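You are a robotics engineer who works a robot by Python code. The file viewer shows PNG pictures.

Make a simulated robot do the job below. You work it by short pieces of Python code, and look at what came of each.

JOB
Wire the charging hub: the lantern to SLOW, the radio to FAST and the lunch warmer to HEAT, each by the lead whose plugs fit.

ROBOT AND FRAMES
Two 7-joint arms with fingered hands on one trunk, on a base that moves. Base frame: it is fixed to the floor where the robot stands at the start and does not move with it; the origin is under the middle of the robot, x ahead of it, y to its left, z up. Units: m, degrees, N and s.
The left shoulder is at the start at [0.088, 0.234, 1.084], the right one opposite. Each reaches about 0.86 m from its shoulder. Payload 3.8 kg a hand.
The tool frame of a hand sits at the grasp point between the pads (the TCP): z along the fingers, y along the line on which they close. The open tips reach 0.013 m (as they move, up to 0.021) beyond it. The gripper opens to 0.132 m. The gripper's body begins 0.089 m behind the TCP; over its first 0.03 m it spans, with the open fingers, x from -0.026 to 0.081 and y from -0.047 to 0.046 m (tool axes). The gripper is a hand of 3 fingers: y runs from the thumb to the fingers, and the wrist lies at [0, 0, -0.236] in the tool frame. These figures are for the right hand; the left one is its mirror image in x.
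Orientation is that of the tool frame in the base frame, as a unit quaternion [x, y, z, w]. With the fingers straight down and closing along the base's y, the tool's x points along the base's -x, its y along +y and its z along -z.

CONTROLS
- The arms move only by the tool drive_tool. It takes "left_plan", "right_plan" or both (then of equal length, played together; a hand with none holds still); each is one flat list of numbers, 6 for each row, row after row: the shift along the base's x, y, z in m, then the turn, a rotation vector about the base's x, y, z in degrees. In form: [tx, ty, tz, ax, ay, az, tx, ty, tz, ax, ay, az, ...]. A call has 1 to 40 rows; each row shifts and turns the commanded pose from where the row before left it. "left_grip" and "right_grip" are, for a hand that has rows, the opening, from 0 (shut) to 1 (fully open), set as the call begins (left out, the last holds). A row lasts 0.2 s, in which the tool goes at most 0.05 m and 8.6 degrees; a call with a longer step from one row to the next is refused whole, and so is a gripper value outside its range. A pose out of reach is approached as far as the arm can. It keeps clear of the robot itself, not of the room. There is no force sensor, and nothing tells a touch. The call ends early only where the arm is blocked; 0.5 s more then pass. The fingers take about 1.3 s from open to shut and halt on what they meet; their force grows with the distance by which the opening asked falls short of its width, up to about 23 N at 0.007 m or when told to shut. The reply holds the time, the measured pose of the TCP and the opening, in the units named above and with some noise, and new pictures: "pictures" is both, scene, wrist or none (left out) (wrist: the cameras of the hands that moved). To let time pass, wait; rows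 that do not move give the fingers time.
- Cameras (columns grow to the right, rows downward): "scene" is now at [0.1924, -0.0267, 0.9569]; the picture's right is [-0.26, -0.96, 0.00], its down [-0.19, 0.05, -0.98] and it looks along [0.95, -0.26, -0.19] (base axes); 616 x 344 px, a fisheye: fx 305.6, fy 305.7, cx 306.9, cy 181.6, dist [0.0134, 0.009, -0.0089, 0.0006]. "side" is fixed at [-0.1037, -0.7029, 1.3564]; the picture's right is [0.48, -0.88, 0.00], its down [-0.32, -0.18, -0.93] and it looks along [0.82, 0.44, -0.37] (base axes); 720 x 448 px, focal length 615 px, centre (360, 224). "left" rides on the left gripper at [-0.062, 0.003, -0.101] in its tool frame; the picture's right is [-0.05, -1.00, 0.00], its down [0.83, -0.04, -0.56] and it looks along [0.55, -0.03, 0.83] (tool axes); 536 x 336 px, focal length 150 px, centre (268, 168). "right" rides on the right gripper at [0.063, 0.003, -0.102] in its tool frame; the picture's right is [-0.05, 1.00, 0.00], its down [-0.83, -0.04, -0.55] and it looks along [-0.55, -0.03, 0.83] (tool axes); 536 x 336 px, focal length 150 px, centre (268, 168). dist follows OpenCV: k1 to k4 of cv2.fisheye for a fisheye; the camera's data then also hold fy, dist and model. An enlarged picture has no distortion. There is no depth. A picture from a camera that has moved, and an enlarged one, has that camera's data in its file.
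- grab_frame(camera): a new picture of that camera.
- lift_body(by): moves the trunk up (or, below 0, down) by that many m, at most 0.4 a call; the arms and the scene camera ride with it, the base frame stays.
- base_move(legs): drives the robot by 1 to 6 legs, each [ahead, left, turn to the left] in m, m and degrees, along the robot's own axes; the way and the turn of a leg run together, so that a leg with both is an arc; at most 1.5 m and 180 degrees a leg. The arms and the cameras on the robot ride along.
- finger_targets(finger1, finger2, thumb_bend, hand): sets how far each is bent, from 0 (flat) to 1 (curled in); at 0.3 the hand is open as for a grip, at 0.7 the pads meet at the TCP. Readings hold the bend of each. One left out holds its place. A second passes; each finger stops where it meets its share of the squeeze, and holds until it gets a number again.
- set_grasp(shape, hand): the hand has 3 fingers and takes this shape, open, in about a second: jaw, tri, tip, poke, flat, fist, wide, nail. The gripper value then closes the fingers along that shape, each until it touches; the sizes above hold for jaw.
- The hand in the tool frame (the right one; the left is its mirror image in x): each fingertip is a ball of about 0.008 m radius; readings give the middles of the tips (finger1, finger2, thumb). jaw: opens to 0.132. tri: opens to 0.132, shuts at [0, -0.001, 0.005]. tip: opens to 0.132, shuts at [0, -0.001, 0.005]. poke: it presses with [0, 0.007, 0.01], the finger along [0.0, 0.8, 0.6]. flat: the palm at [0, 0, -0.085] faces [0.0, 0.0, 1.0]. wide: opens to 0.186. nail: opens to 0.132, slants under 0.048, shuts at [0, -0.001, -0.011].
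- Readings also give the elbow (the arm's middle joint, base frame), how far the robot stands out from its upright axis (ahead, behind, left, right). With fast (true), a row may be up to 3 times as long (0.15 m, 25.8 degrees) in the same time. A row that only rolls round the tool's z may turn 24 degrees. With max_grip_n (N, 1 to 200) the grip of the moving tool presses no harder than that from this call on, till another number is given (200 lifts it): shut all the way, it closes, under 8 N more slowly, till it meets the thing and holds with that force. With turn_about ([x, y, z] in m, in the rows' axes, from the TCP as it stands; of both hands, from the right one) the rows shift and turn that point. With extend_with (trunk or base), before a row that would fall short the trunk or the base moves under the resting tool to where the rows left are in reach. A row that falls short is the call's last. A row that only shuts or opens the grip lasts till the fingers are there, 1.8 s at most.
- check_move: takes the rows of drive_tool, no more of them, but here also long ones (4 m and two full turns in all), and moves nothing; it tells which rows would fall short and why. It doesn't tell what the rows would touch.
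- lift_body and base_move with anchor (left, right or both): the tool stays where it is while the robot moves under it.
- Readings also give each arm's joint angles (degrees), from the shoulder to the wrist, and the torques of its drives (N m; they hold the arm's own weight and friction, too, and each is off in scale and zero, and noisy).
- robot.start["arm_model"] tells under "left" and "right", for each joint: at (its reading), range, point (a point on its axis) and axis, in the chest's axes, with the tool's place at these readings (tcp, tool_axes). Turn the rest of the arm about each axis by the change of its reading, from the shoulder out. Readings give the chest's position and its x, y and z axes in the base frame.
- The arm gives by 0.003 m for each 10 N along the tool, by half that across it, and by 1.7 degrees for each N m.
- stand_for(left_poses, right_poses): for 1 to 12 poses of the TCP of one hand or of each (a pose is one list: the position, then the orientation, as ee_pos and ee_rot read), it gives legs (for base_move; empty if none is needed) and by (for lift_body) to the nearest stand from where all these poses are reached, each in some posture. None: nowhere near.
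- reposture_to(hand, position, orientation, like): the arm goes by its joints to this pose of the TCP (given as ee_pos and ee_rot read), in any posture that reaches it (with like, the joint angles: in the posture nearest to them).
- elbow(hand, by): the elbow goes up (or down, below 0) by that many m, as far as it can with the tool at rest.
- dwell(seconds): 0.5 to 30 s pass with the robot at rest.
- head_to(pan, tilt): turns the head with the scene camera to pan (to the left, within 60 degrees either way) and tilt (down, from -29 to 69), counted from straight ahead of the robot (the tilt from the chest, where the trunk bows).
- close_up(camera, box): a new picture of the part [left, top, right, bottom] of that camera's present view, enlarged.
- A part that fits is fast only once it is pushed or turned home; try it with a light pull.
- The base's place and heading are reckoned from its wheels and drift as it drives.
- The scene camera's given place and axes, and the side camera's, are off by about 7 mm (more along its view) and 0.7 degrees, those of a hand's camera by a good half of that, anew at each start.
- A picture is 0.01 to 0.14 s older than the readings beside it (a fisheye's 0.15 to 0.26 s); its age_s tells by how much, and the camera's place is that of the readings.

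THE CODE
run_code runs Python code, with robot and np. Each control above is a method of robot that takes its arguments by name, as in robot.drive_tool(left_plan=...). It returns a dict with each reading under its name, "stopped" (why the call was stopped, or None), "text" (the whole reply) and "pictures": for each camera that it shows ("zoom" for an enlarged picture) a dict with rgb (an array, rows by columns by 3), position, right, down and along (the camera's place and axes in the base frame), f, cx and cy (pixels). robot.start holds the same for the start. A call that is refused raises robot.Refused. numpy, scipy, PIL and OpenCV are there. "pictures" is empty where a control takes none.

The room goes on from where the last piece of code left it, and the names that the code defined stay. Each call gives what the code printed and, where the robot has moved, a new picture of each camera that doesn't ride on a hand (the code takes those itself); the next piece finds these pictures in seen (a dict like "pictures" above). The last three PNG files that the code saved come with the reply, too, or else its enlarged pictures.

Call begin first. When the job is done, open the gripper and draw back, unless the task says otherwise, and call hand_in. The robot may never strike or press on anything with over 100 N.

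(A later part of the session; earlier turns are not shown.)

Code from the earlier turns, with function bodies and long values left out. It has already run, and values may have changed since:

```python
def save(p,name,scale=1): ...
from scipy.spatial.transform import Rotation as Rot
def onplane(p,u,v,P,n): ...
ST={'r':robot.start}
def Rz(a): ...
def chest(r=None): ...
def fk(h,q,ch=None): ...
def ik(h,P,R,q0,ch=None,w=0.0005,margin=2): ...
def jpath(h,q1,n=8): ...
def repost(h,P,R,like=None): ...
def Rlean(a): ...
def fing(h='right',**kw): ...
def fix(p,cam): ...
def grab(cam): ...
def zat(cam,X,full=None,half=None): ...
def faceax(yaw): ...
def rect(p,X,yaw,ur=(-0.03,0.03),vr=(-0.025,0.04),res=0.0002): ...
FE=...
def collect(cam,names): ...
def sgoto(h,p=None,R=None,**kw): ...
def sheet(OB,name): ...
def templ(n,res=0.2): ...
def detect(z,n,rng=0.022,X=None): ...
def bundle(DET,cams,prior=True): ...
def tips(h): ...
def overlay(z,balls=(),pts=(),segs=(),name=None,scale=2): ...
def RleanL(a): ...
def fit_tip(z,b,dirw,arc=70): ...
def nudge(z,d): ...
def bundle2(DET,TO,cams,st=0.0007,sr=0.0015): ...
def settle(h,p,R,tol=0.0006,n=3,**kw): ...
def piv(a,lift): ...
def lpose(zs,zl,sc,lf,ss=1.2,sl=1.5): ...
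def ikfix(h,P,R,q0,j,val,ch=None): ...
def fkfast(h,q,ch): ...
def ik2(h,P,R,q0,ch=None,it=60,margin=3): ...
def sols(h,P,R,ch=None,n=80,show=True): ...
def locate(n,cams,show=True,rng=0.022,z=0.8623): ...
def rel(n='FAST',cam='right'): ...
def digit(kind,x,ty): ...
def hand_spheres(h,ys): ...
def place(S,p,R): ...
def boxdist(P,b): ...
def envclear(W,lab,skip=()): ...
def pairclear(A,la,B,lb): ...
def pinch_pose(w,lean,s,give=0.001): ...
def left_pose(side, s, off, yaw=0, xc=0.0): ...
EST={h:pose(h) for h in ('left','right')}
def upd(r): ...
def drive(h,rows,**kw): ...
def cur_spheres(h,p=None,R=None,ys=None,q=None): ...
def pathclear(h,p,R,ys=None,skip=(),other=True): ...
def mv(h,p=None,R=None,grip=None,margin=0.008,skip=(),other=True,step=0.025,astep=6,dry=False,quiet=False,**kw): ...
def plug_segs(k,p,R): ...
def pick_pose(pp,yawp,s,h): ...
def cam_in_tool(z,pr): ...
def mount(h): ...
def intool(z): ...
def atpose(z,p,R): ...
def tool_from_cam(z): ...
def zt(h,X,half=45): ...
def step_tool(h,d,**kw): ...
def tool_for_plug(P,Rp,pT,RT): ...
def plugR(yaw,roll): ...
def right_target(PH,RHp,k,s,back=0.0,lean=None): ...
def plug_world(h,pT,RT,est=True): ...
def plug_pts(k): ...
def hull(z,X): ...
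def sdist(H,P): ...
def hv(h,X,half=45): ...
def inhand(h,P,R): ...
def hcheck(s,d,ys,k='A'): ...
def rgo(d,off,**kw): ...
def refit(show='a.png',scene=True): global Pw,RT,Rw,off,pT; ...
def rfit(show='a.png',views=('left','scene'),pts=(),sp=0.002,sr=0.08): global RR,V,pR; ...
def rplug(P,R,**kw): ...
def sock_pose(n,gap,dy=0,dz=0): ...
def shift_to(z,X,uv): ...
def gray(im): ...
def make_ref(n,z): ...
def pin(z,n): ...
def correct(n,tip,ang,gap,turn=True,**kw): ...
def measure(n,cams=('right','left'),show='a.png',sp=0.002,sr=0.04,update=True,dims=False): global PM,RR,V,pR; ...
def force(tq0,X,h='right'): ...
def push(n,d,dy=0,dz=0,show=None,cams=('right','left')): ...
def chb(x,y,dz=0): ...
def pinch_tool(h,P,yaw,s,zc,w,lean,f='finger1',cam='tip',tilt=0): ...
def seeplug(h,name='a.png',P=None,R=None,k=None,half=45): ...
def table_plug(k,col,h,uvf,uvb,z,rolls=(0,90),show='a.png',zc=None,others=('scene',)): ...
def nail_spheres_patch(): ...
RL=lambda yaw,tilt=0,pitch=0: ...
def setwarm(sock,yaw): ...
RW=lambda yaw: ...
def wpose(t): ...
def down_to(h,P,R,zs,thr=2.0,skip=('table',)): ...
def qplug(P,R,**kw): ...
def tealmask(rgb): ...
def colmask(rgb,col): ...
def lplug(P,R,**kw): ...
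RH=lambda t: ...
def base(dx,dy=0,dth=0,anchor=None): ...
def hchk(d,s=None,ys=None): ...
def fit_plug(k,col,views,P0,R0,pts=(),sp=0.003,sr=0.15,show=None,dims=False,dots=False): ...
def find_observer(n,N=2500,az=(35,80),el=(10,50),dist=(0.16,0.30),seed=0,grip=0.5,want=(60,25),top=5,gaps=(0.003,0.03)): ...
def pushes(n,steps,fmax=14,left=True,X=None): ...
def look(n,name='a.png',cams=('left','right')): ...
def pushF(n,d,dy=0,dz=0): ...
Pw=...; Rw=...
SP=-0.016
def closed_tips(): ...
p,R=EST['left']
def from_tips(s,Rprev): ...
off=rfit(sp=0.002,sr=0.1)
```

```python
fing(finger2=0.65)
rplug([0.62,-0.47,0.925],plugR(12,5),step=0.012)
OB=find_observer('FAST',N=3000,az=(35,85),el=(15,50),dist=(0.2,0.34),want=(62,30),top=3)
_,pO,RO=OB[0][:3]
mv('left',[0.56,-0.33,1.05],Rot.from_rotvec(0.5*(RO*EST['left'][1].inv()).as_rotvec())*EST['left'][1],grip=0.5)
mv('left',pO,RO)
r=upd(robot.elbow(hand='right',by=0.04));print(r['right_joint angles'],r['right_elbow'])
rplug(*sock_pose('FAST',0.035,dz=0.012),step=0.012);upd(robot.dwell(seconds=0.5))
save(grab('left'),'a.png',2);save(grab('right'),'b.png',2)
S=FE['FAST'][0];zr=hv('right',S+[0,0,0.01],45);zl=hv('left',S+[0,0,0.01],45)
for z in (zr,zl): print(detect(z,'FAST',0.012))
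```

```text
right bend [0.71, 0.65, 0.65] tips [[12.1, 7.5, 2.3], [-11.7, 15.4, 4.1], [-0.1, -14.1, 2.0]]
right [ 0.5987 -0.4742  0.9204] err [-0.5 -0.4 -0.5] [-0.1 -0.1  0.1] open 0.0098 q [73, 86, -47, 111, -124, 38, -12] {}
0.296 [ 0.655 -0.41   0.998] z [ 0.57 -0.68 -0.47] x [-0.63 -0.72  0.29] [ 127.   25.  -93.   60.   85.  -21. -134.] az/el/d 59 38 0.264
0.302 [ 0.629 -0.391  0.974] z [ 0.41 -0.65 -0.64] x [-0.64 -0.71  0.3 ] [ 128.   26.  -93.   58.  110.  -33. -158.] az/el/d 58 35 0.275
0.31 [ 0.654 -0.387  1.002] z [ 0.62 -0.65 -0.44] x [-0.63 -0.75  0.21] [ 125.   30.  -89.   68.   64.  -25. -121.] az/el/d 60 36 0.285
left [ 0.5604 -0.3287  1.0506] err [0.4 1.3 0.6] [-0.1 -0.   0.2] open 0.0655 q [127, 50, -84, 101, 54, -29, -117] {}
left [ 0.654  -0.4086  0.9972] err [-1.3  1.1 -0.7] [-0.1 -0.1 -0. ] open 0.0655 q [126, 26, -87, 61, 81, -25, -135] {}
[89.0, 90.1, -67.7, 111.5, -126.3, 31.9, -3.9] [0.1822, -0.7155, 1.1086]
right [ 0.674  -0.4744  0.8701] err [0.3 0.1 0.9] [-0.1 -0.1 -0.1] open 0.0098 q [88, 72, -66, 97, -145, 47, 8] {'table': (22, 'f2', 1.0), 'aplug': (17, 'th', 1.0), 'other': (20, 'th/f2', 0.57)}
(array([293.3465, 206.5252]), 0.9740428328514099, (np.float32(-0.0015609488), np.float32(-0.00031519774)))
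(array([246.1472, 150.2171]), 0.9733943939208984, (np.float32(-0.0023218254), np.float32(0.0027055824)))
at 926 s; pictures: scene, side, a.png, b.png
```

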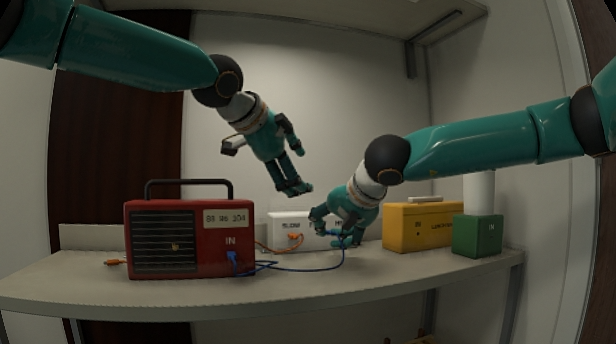

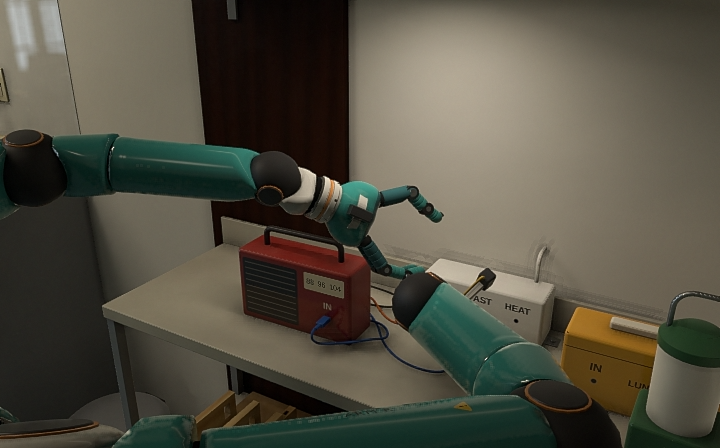

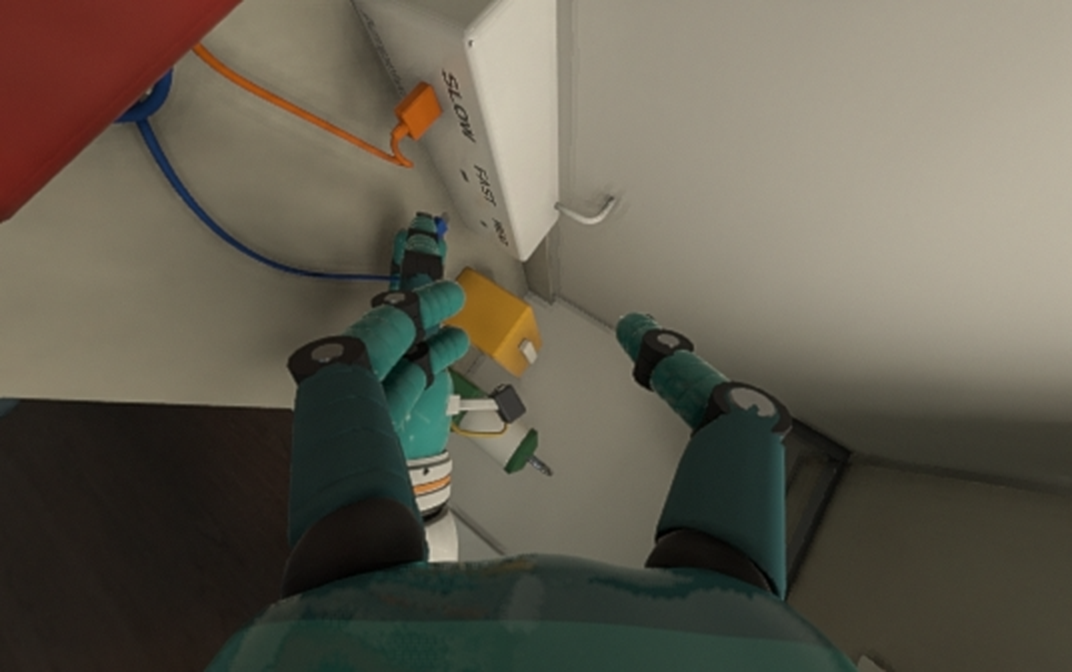

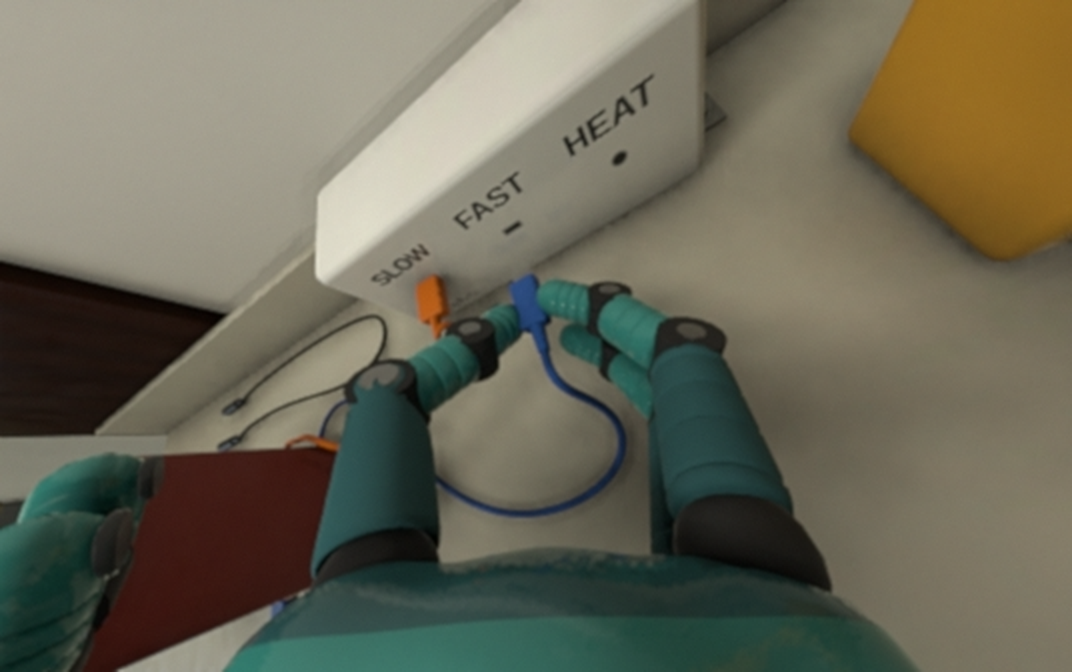

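```python
uv,s,o=detect(zr,'FAST',0.012);X=onplane(zr,*uv,FE['FAST'][0],Rz(-2.15).apply([1,0,0]));print(X)
dsh=X-FE['FAST'][0]
for n in ('SLOW','FAST','HEAT'): FE[n][0]=FE[n][0]+dsh*[1,1,0]
make_ref('FAST',hv('right',FE['FAST'][0]+[0,0,0.01],45))
rplug(*sock_pose('FAST',0.014,dz=0.001),step=0.008,margin=0.003,skip=('aplug',));upd(robot.dwell(seconds=0.5))
tip,ang=measure('FAST',show='b.png')
correct('FAST',tip,ang,0.006);upd(robot.dwell(seconds=0.5));tip,ang=measure('FAST')
save(hv('right',FE['FAST'][0]+[-0.03,0.02,0],90),'c.png',1.5)
```

```text
[ 0.7364 -0.4756  0.861 ]
ref FAST 0.97 [0.2 0.  0.2]
right [ 0.6954 -0.4739  0.8573] err [ 0.6 -0.2 -0.9] [ 0.1 -0.1  0.1] open 0.0098 q [89, 68, -68, 90, -144, 44, 7] {'table': (11, 'f2', 1.0), 'hub': (25, 'f1', 1.0), 'other': (24, 'body/f2', 1.0)}
   right pin 0.98 [-0.2 -0.6 -0.5]   left pin 0.95 [-1.   0.5 -1.4]
tip (in, left, up) mm [-14.13  -0.27  -0.71] roll,pitch,yaw [0.4 2.1 0.3] | in hand [13.4 -6.4 15.3] turned [0.4 2.1 0.3] | tq [15.78, 7.46, 6.55, 0.66, -0.44, -0.28, 0.06]
   right pin 0.97 [-0.1 -1.3 -0.7]   left pin 0.95 [-1.   0.6 -1.5]
tip (in, left, up) mm [-6.04 -0.57 -1.  ] roll,pitch,yaw [0.6 0.9 0.3] | in hand [13.2 -6.4 15.6] turned [0.6 0.8 0.3] | tq [15.93, 7.98, 6.48, 0.65, -0.45, -0.28, 0.06]
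at 929 s; pictures: scene, side, b.png, a.png, c.png
```

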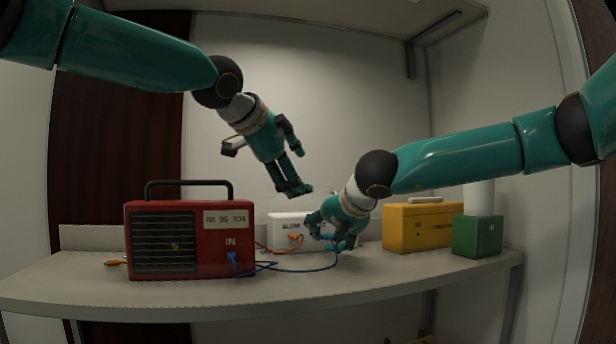

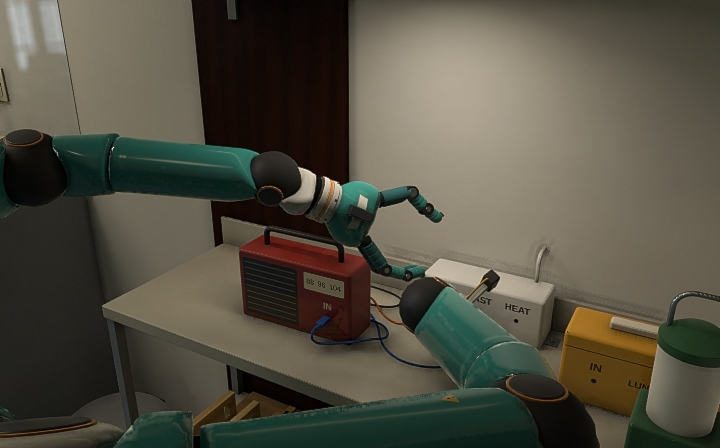

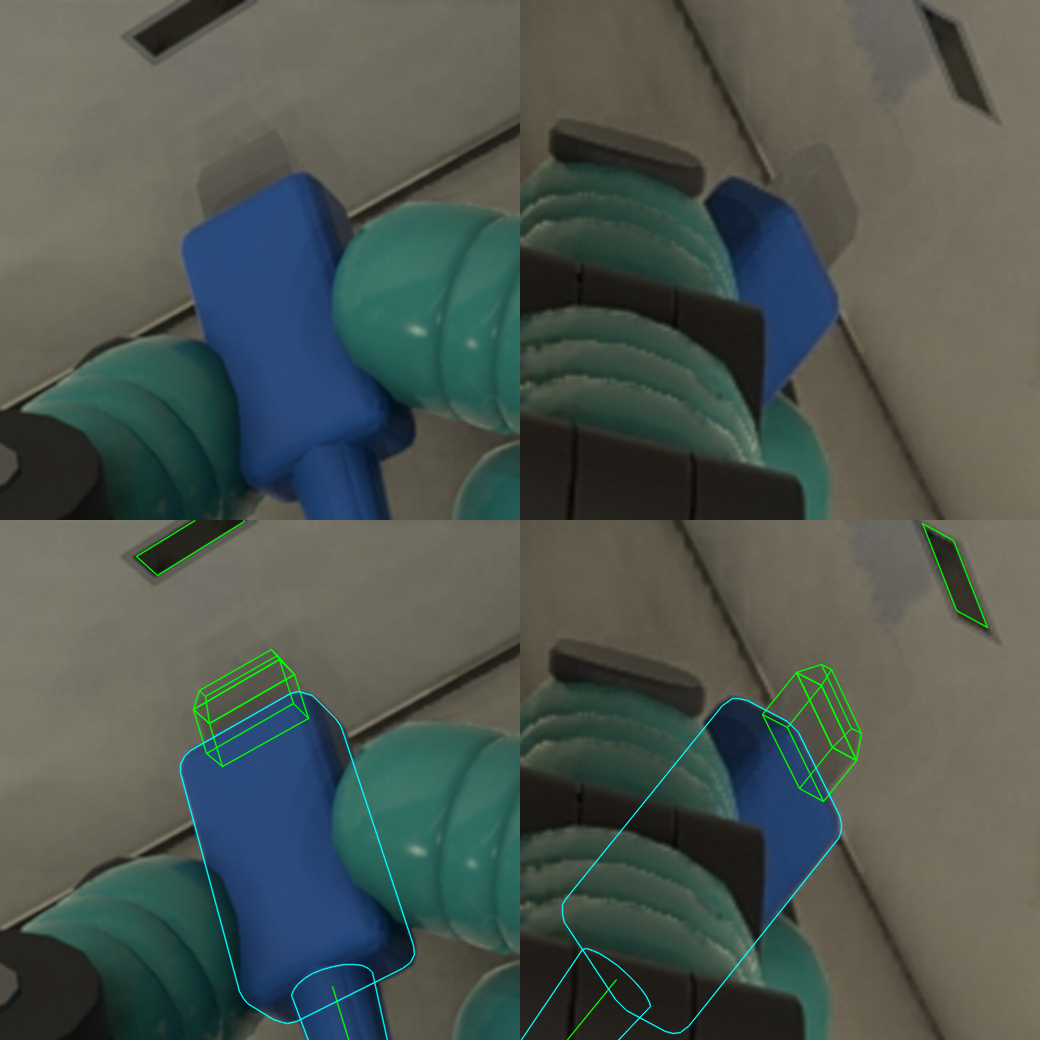

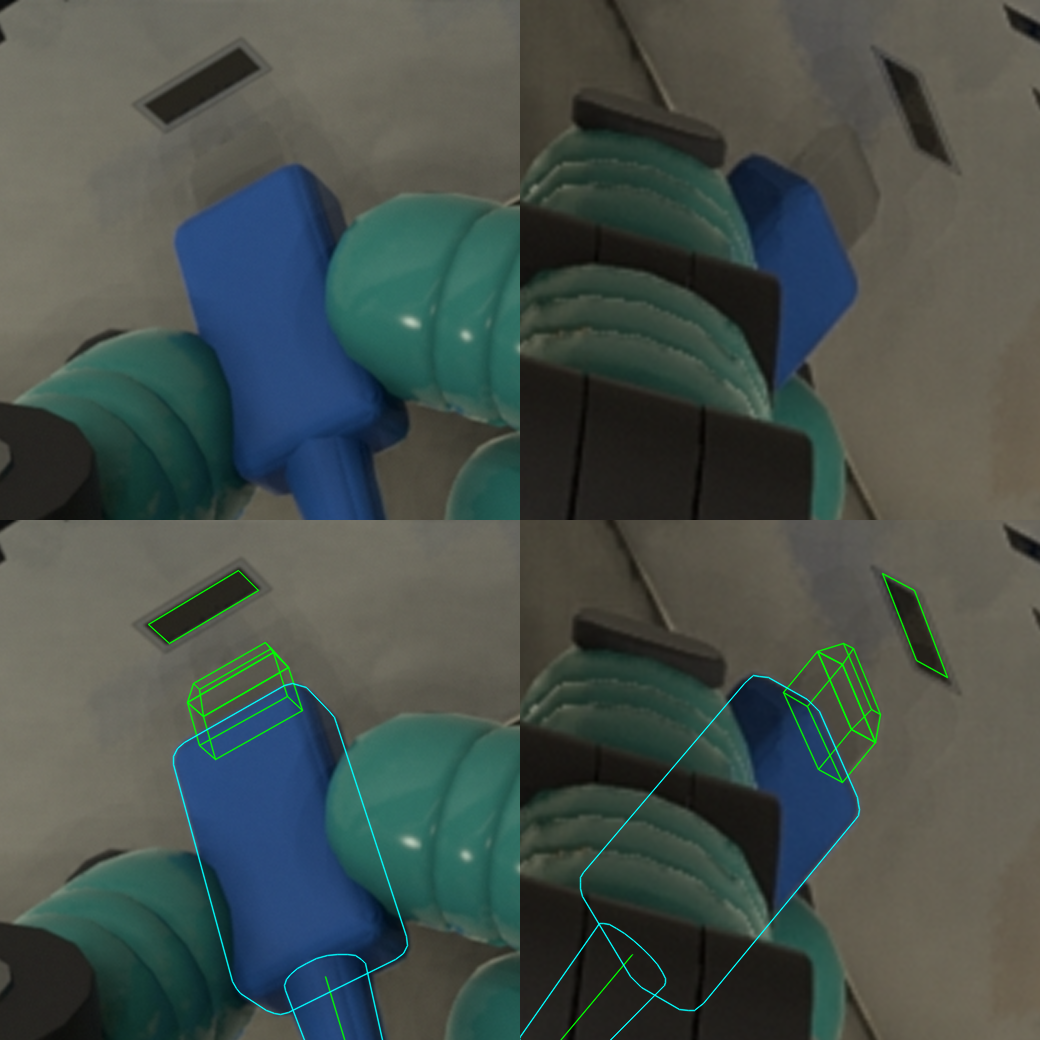

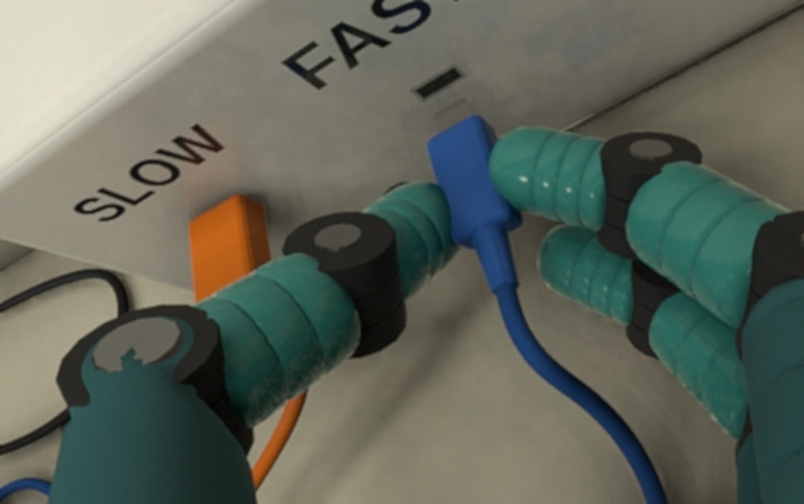

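```python
import inspect
correct('FAST',tip,ang,0.0018); upd(robot.dwell(seconds=0.5))
tip,ang=measure('FAST')
```

```text
right pin 0.97 [ 0.3 -1.4 -0.3]   left pin 0.94 [-1.   0.6 -1.5]
tip (in, left, up) mm [-1.73 -0.31  0.78] roll,pitch,yaw [ 0.5  0.1 -0. ] | in hand [13.3 -6.3 15.2] turned [ 0.4  0.2 -0. ] | tq [16.67, 7.26, 6.44, 0.7, -0.48, -0.26, 0.07]
at 930 s; pictures: scene, side, a.png
```

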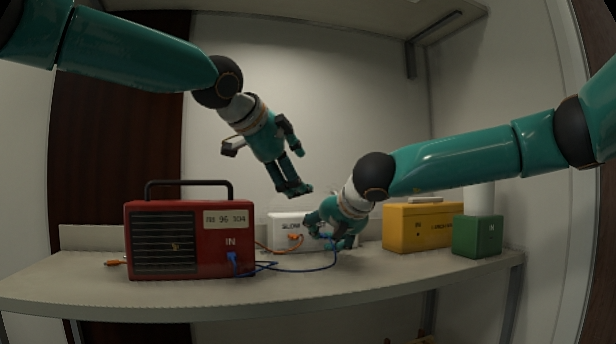

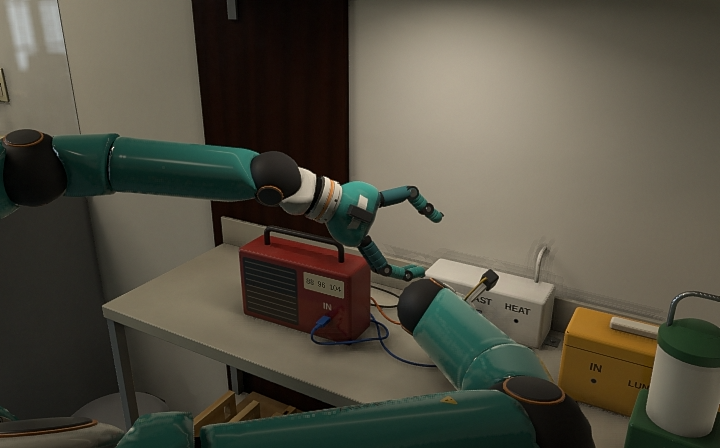

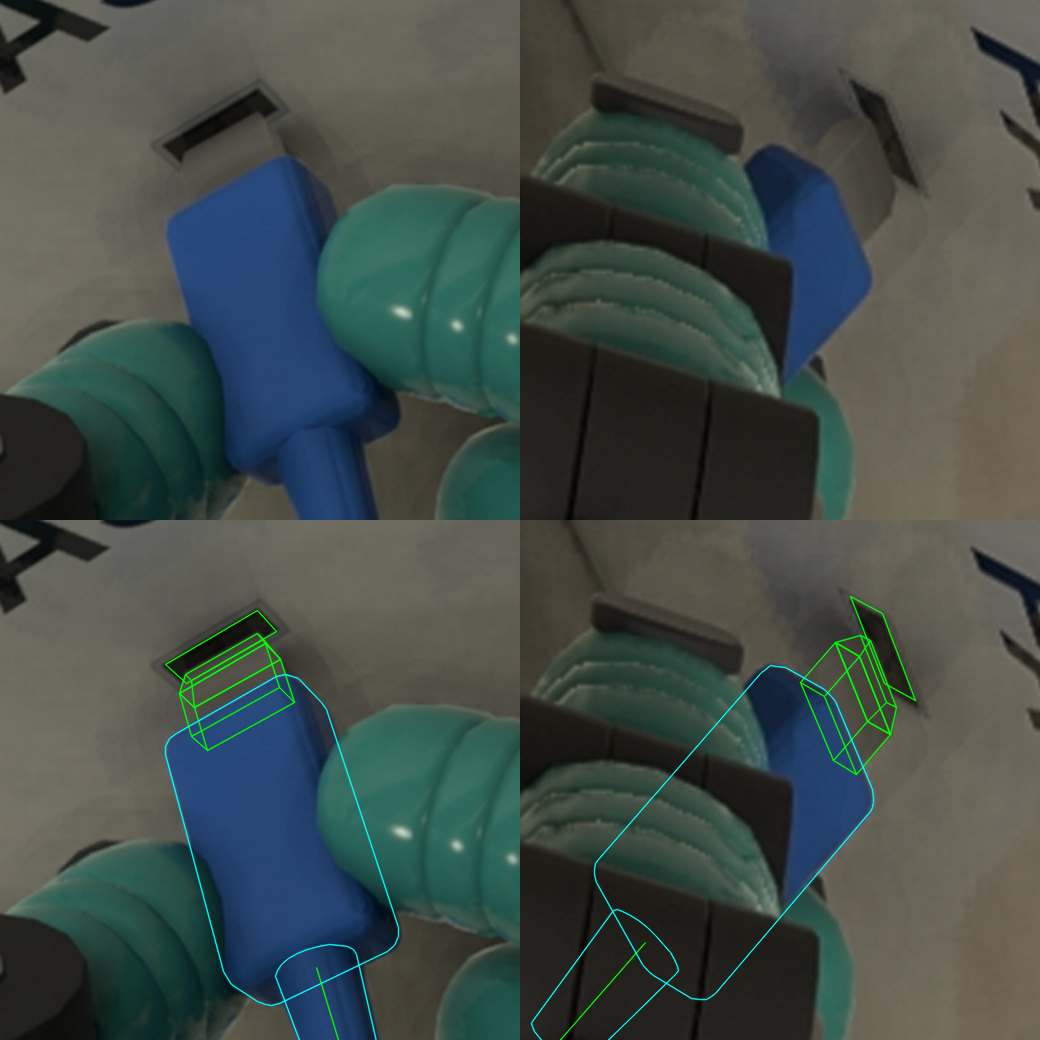

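```python
correct('FAST',tip*np.array([1,1,0.8]),ang,0.0012,turn=False); upd(robot.dwell(seconds=0.6))
tip,ang=measure('FAST')
```

```text
right pin 0.97 [ 0.6 -1.3  0.1]   left pin 0.94 [-1.   0.6 -1.5]
tip (in, left, up) mm [-1.06 -0.38  0.4 ] roll,pitch,yaw [ 0.6  1.4 -0.2] | in hand [13.2 -6.1 15. ] turned [ 0.1  1.3 -0.1] | tq [16.51, 7.93, 6.65, 0.56, -0.54, -0.3, 0.06]
at 931 s; pictures: scene, side, a.png
```

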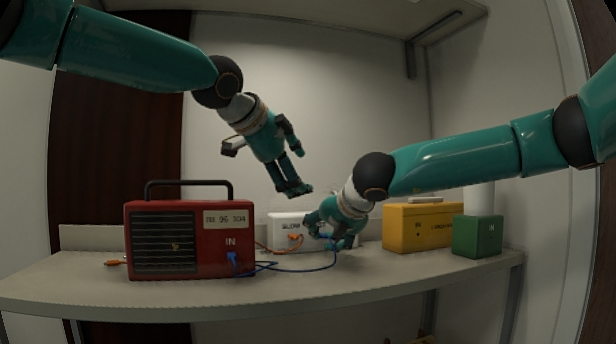

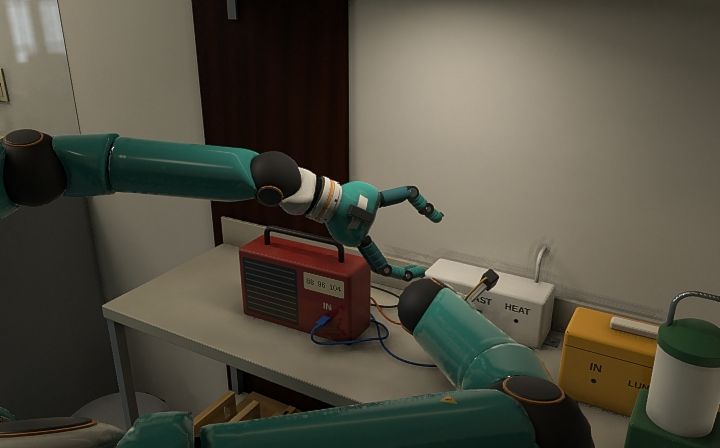

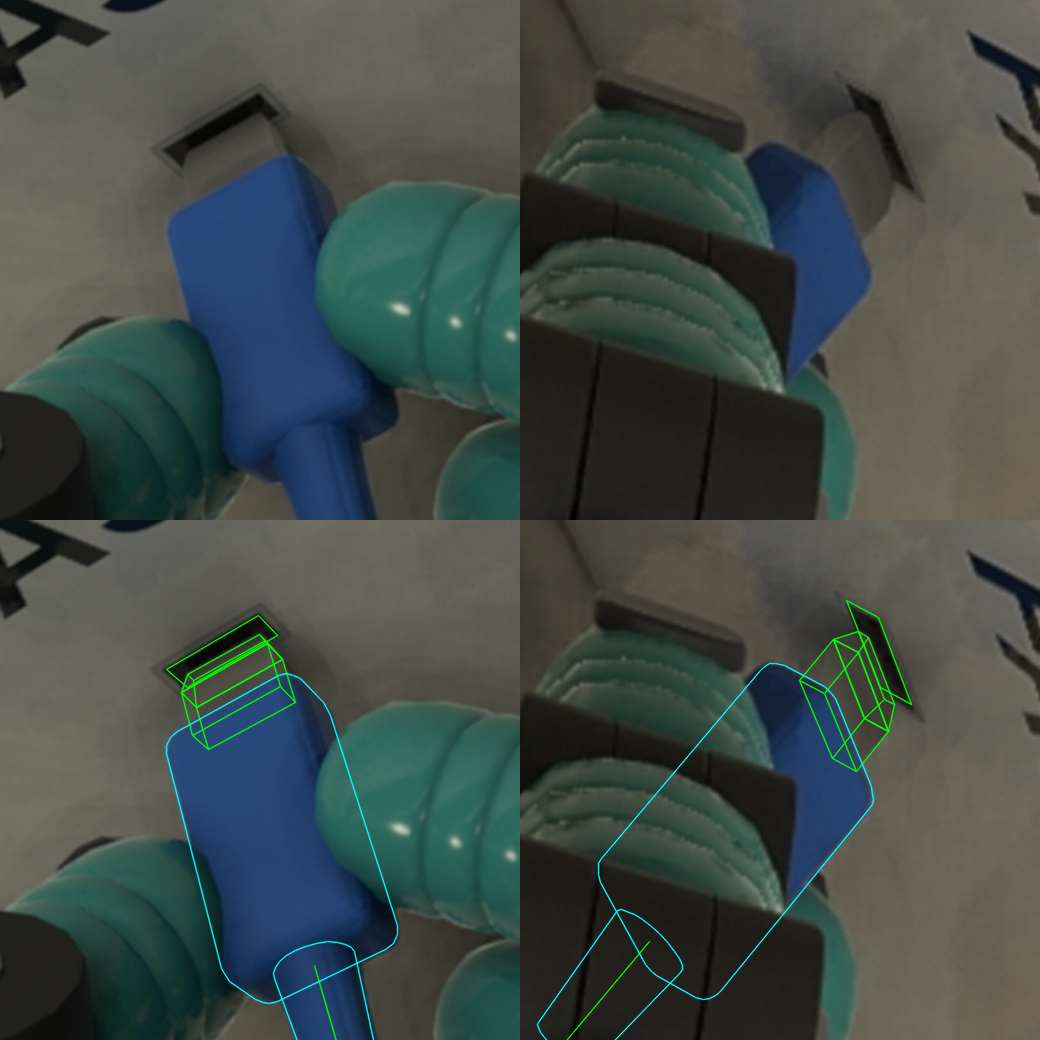

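```python
TQ0=np.array(ST['r']['right_joint torques'])
tip,ang=pushes('FAST',[(0.0008,0.0004,-0.0003),(0.002,0.0002,0),(0.002,0.0003,0)],fmax=8,left=False)
```

```text
right pin 0.97 [ 0.4 -0.7  0.2]   left pin 0.93 [-1.1  0.5 -1.4]
tip (in, left, up) mm [-0.47  0.21  0.43] roll,pitch,yaw [ 0.8  1.4 -0.9] | in hand [13.1 -5.9 15.2] turned [ 0.2  0.1 -0.7] | tq [16.79, 7.7, 6.81, 0.63, -0.58, -0.44, 0.05]
   force by hand (in,left,up) N [0.8 0.5 0. ] tips [[12.0, 6.6, 1.8], [-0.1, -14.1, 2.0]]
   right pin 0.97 [ 0.1 -0.6 -0.1]   left pin 0.93 [-1.1  0.4 -1.4]
tip (in, left, up) mm [0.8  0.64 0.4 ] roll,pitch,yaw [ 1.   1.2 -1.1] | in hand [13.2 -5.9 14.8] turned [ 0.1 -0.2 -0.2] | tq [17.35, 7.5, 6.98, 0.3, -0.69, -0.48, 0.05]
   force by hand (in,left,up) N [ 2.4  0.5 -0.1] tips [[12.0, 6.6, 1.8], [-0.1, -14.1, 2.0]]
   right pin 0.95 [-0.3 -0.2 -0.4]   left pin 0.92 [-1.3  0.3 -1.3]
tip (in, left, up) mm [1.14 0.71 0.44] roll,pitch,yaw [ 1.2  2.1 -1.7] | in hand [13.1 -5.5 14. ] turned [ 0.2  0.8 -0.5] | tq [17.87, 7.34, 7.29, -0.07, -0.88, -0.62, 0.05]
   force by hand (in,left,up) N [ 5.1  0.7 -0.3] tips [[12.0, 6.6, 1.8], [-0.1, -14.1, 2.0]]
at 935 s; pictures: scene, side, b.png, a.png
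```

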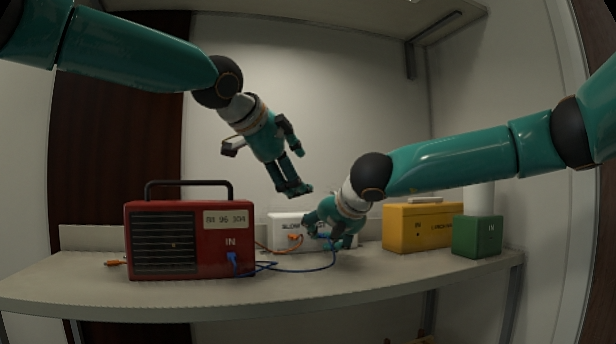

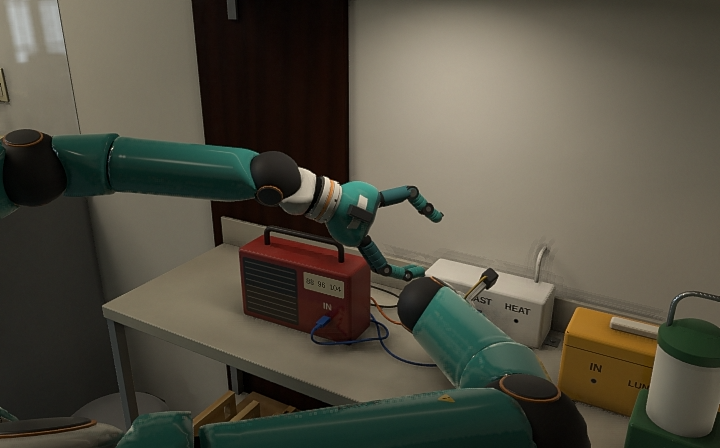

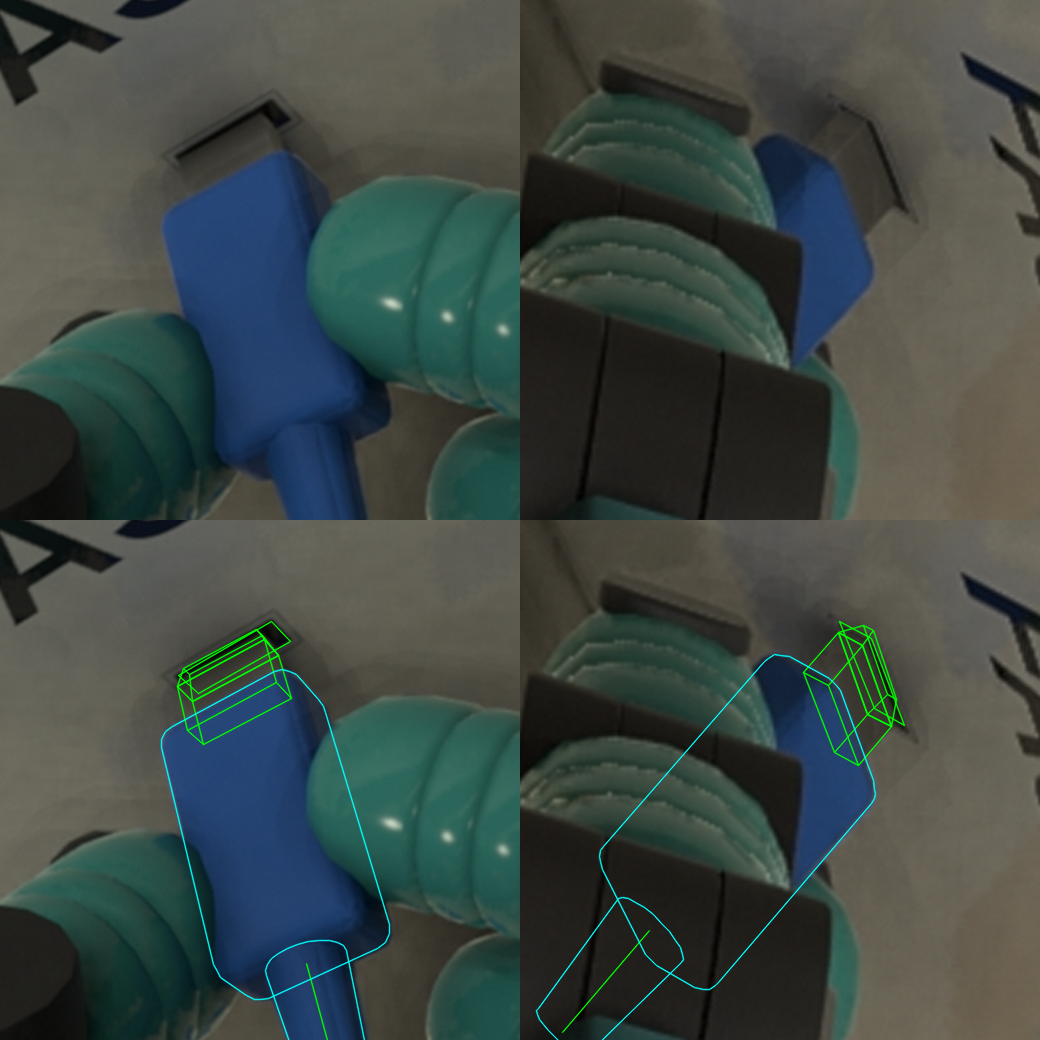

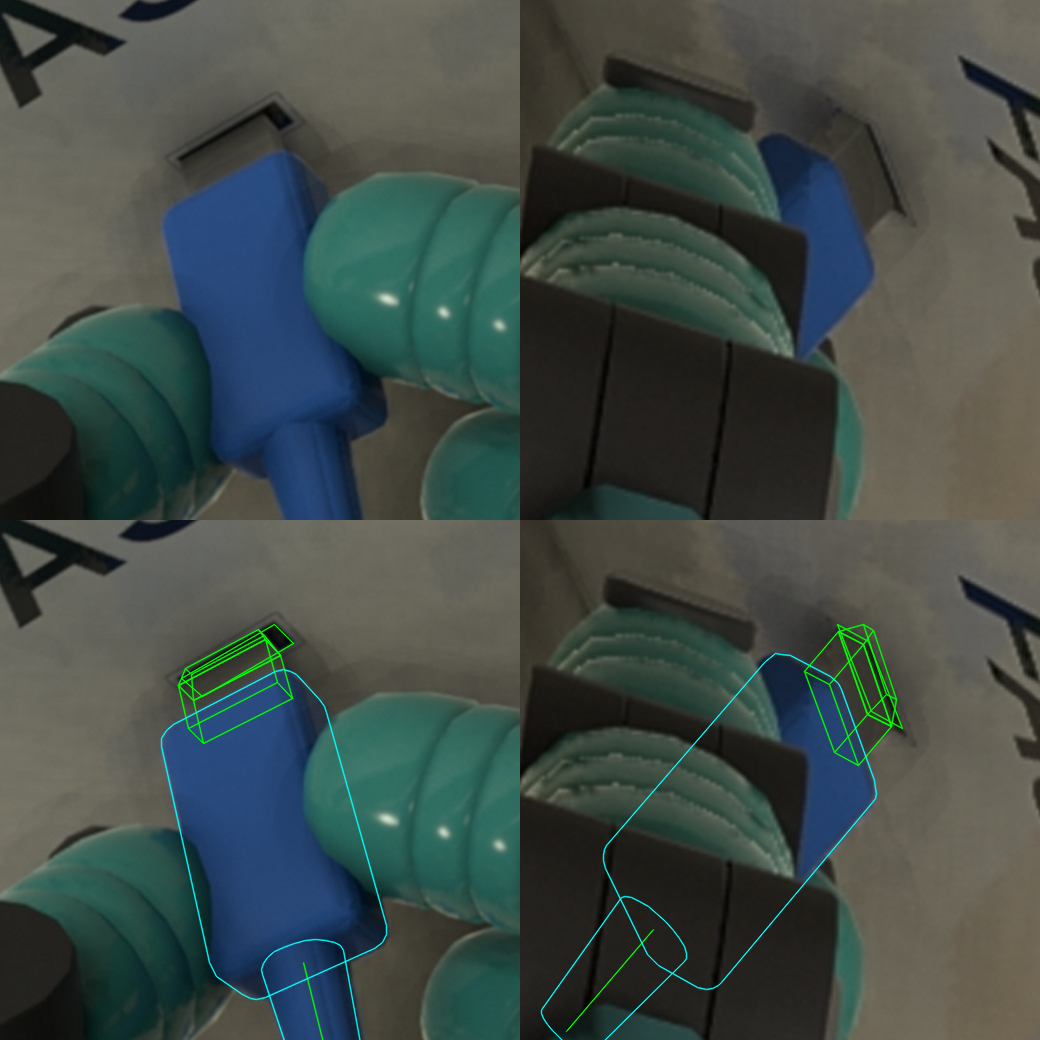

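```python
tip,ang=pushes('FAST',[(0.001,-0.0007,-0.0002),(0.002,-0.0002,0),(0.002,0.0,0)],fmax=11,left=False)
```

```text
right pin 0.94 [-0.7  0.1 -0.7]   left pin 0.92 [-1.3  0.2 -1.3]
tip (in, left, up) mm [1.38 0.67 0.42] roll,pitch,yaw [ 1.2  0.8 -0.6] | in hand [13.1 -5.8 13.9] turned [ 0.1 -1.2  1.1] | tq [17.75, 7.83, 7.34, -0.66, -0.95, -0.52, 0.06]
   force by hand (in,left,up) N [ 6.7  0.2 -0.7] tips [[12.4, 6.6, 1.5], [-0.1, -14.1, 2.0]]
   right pin 0.95 [-0.5 -0.2 -0.6]   left pin 0.91 [-1.5  0.1 -1.2]
tip (in, left, up) mm [2.44 0.4  0.42] roll,pitch,yaw [1.2 0.2 0. ] | in hand [13.1 -5.7 13.3] turned [ 0.  -0.6  0.6] | tq [18.55, 7.88, 7.67, -1.04, -1.12, -0.61, 0.06]
   force by hand (in,left,up) N [ 8.8  0.3 -0.6] tips [[11.5, 7.8, 1.4], [-0.1, -14.1, 2.0]]
   right pin 0.94 [-0.8  0.1 -0.8]   left pin 0.91 [-1.5  0.  -1.1]
tip (in, left, up) mm [3.07 0.3  0.48] roll,pitch,yaw [ 1.  -0.2 -0.7] | in hand [13.2 -5.5 12.9] turned [-0.2 -0.4 -0.7] | tq [18.64, 7.59, 7.78, -1.24, -1.17, -0.7, 0.05]
   force by hand (in,left,up) N [10.5  0.6 -1. ] tips [[11.5, 7.8, 1.4], [-0.1, -14.1, 2.0]]
at 938 s; pictures: scene, side, b.png, a.png
```

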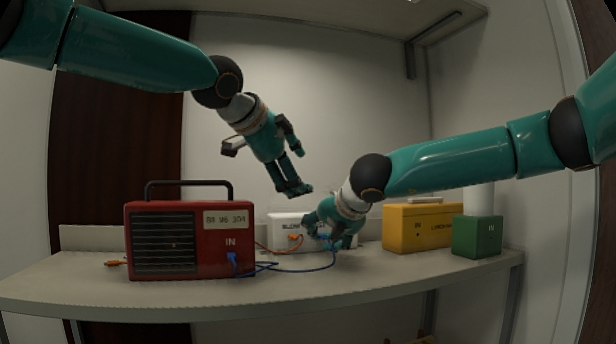

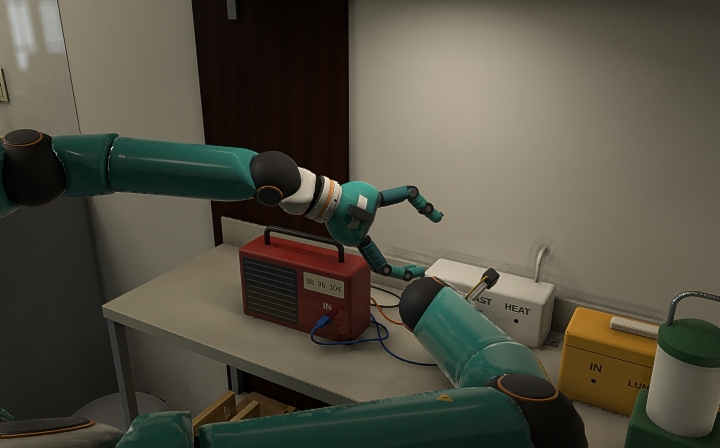

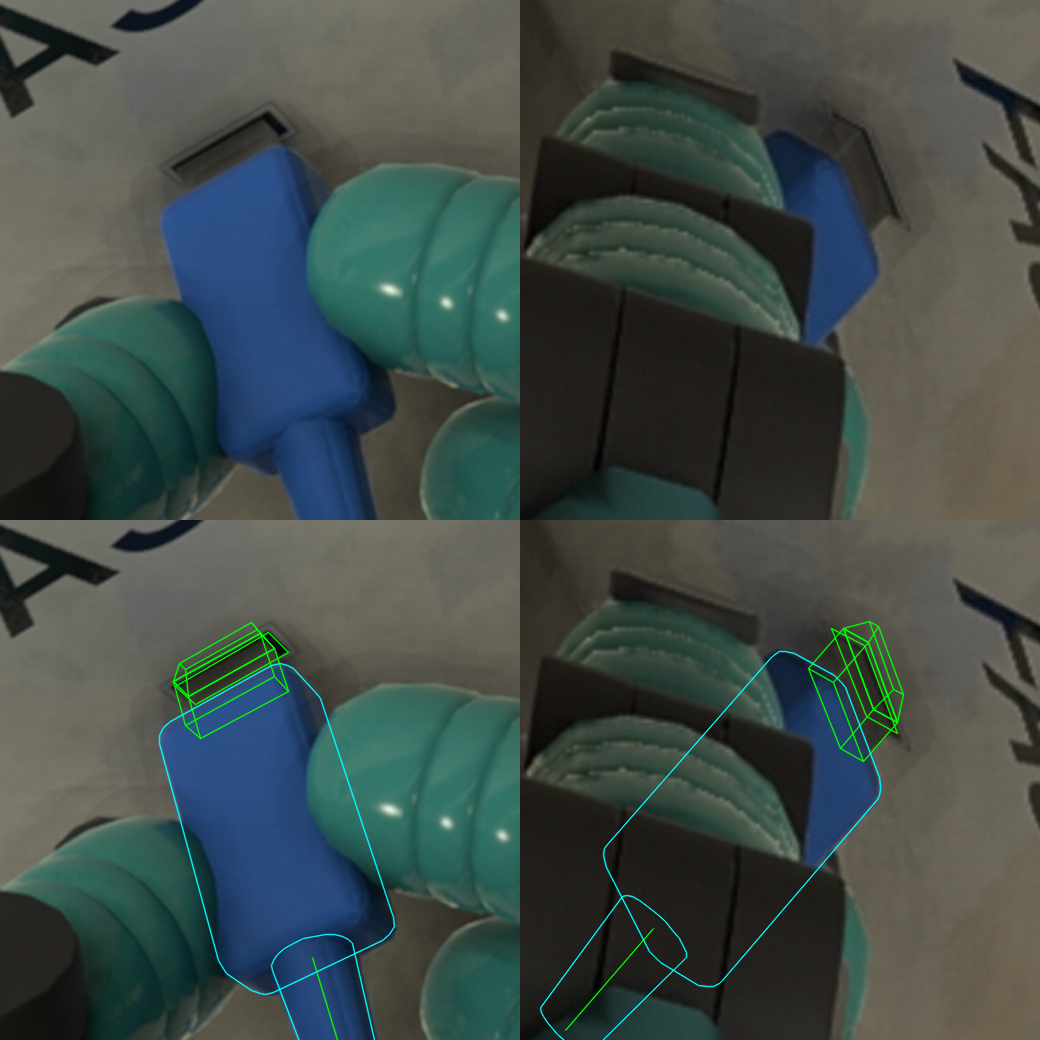

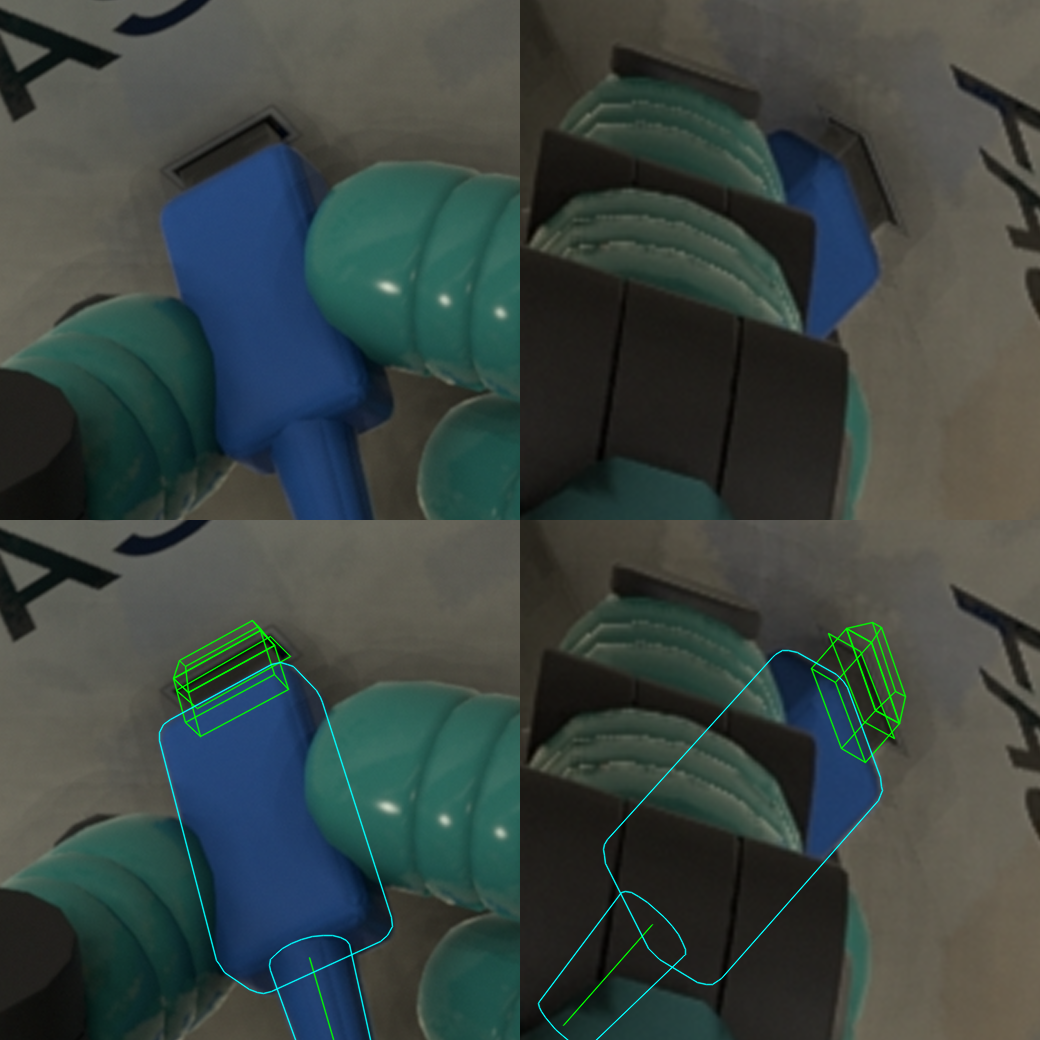

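```python
tip,ang=pushes('FAST',[(0.002,0.0001,0.0001),(0.002,0.0002,0.0001),(0.002,0.0002,0)],fmax=14.5,left=False)
```

```text
right pin 0.96 [-0.1 -0.5 -0.3]   left pin 0.92 [-1.4  0.1 -1.2]
tip (in, left, up) mm [6.18 0.22 0.62] roll,pitch,yaw [ 0.7  0.4 -0.4] | in hand [12.9 -5.6 13.6] turned [-0.3  0.5  0.3] | tq [18.17, 7.53, 7.36, -0.84, -0.99, -0.63, 0.05]
   force by hand (in,left,up) N [ 8.4  0.6 -1.2] tips [[11.5, 7.8, 1.4], [-0.1, -14.1, 2.0]]
   right pin 0.94 [-0.5 -0.3 -0.6]   left pin 0.91 [-1.7 -0.1 -1.1]
tip (in, left, up) mm [6.39 0.27 0.63] roll,pitch,yaw [0.8 1.  0.6] | in hand [12.7 -5.2 12.7] turned [0.1 0.6 1. ] | tq [18.55, 7.2, 7.58, -0.9, -1.1, -0.84, 0.06]
   force by hand (in,left,up) N [10.5  1.2 -1.4] tips [[11.5, 7.8, 1.4], [0.1, -13.2, 2.2]]
   right pin 0.92 [-0.8 -0.2 -0.9]   left pin 0.91 [-1.7 -0.2 -1. ]
tip (in, left, up) mm [6.41 0.3  0.68] roll,pitch,yaw [0.9 1.2 0.8] | in hand [12.5 -5.1 11.9] turned [0.1 0.3 0.2] | tq [19.03, 6.88, 7.69, -1.3, -1.16, -0.89, 0.06]
   force by hand (in,left,up) N [12.5  1.3 -2. ] tips [[11.5, 7.8, 1.4], [0.0, -13.8, 1.1]]
at 942 s; pictures: scene, side, b.png, a.png
```

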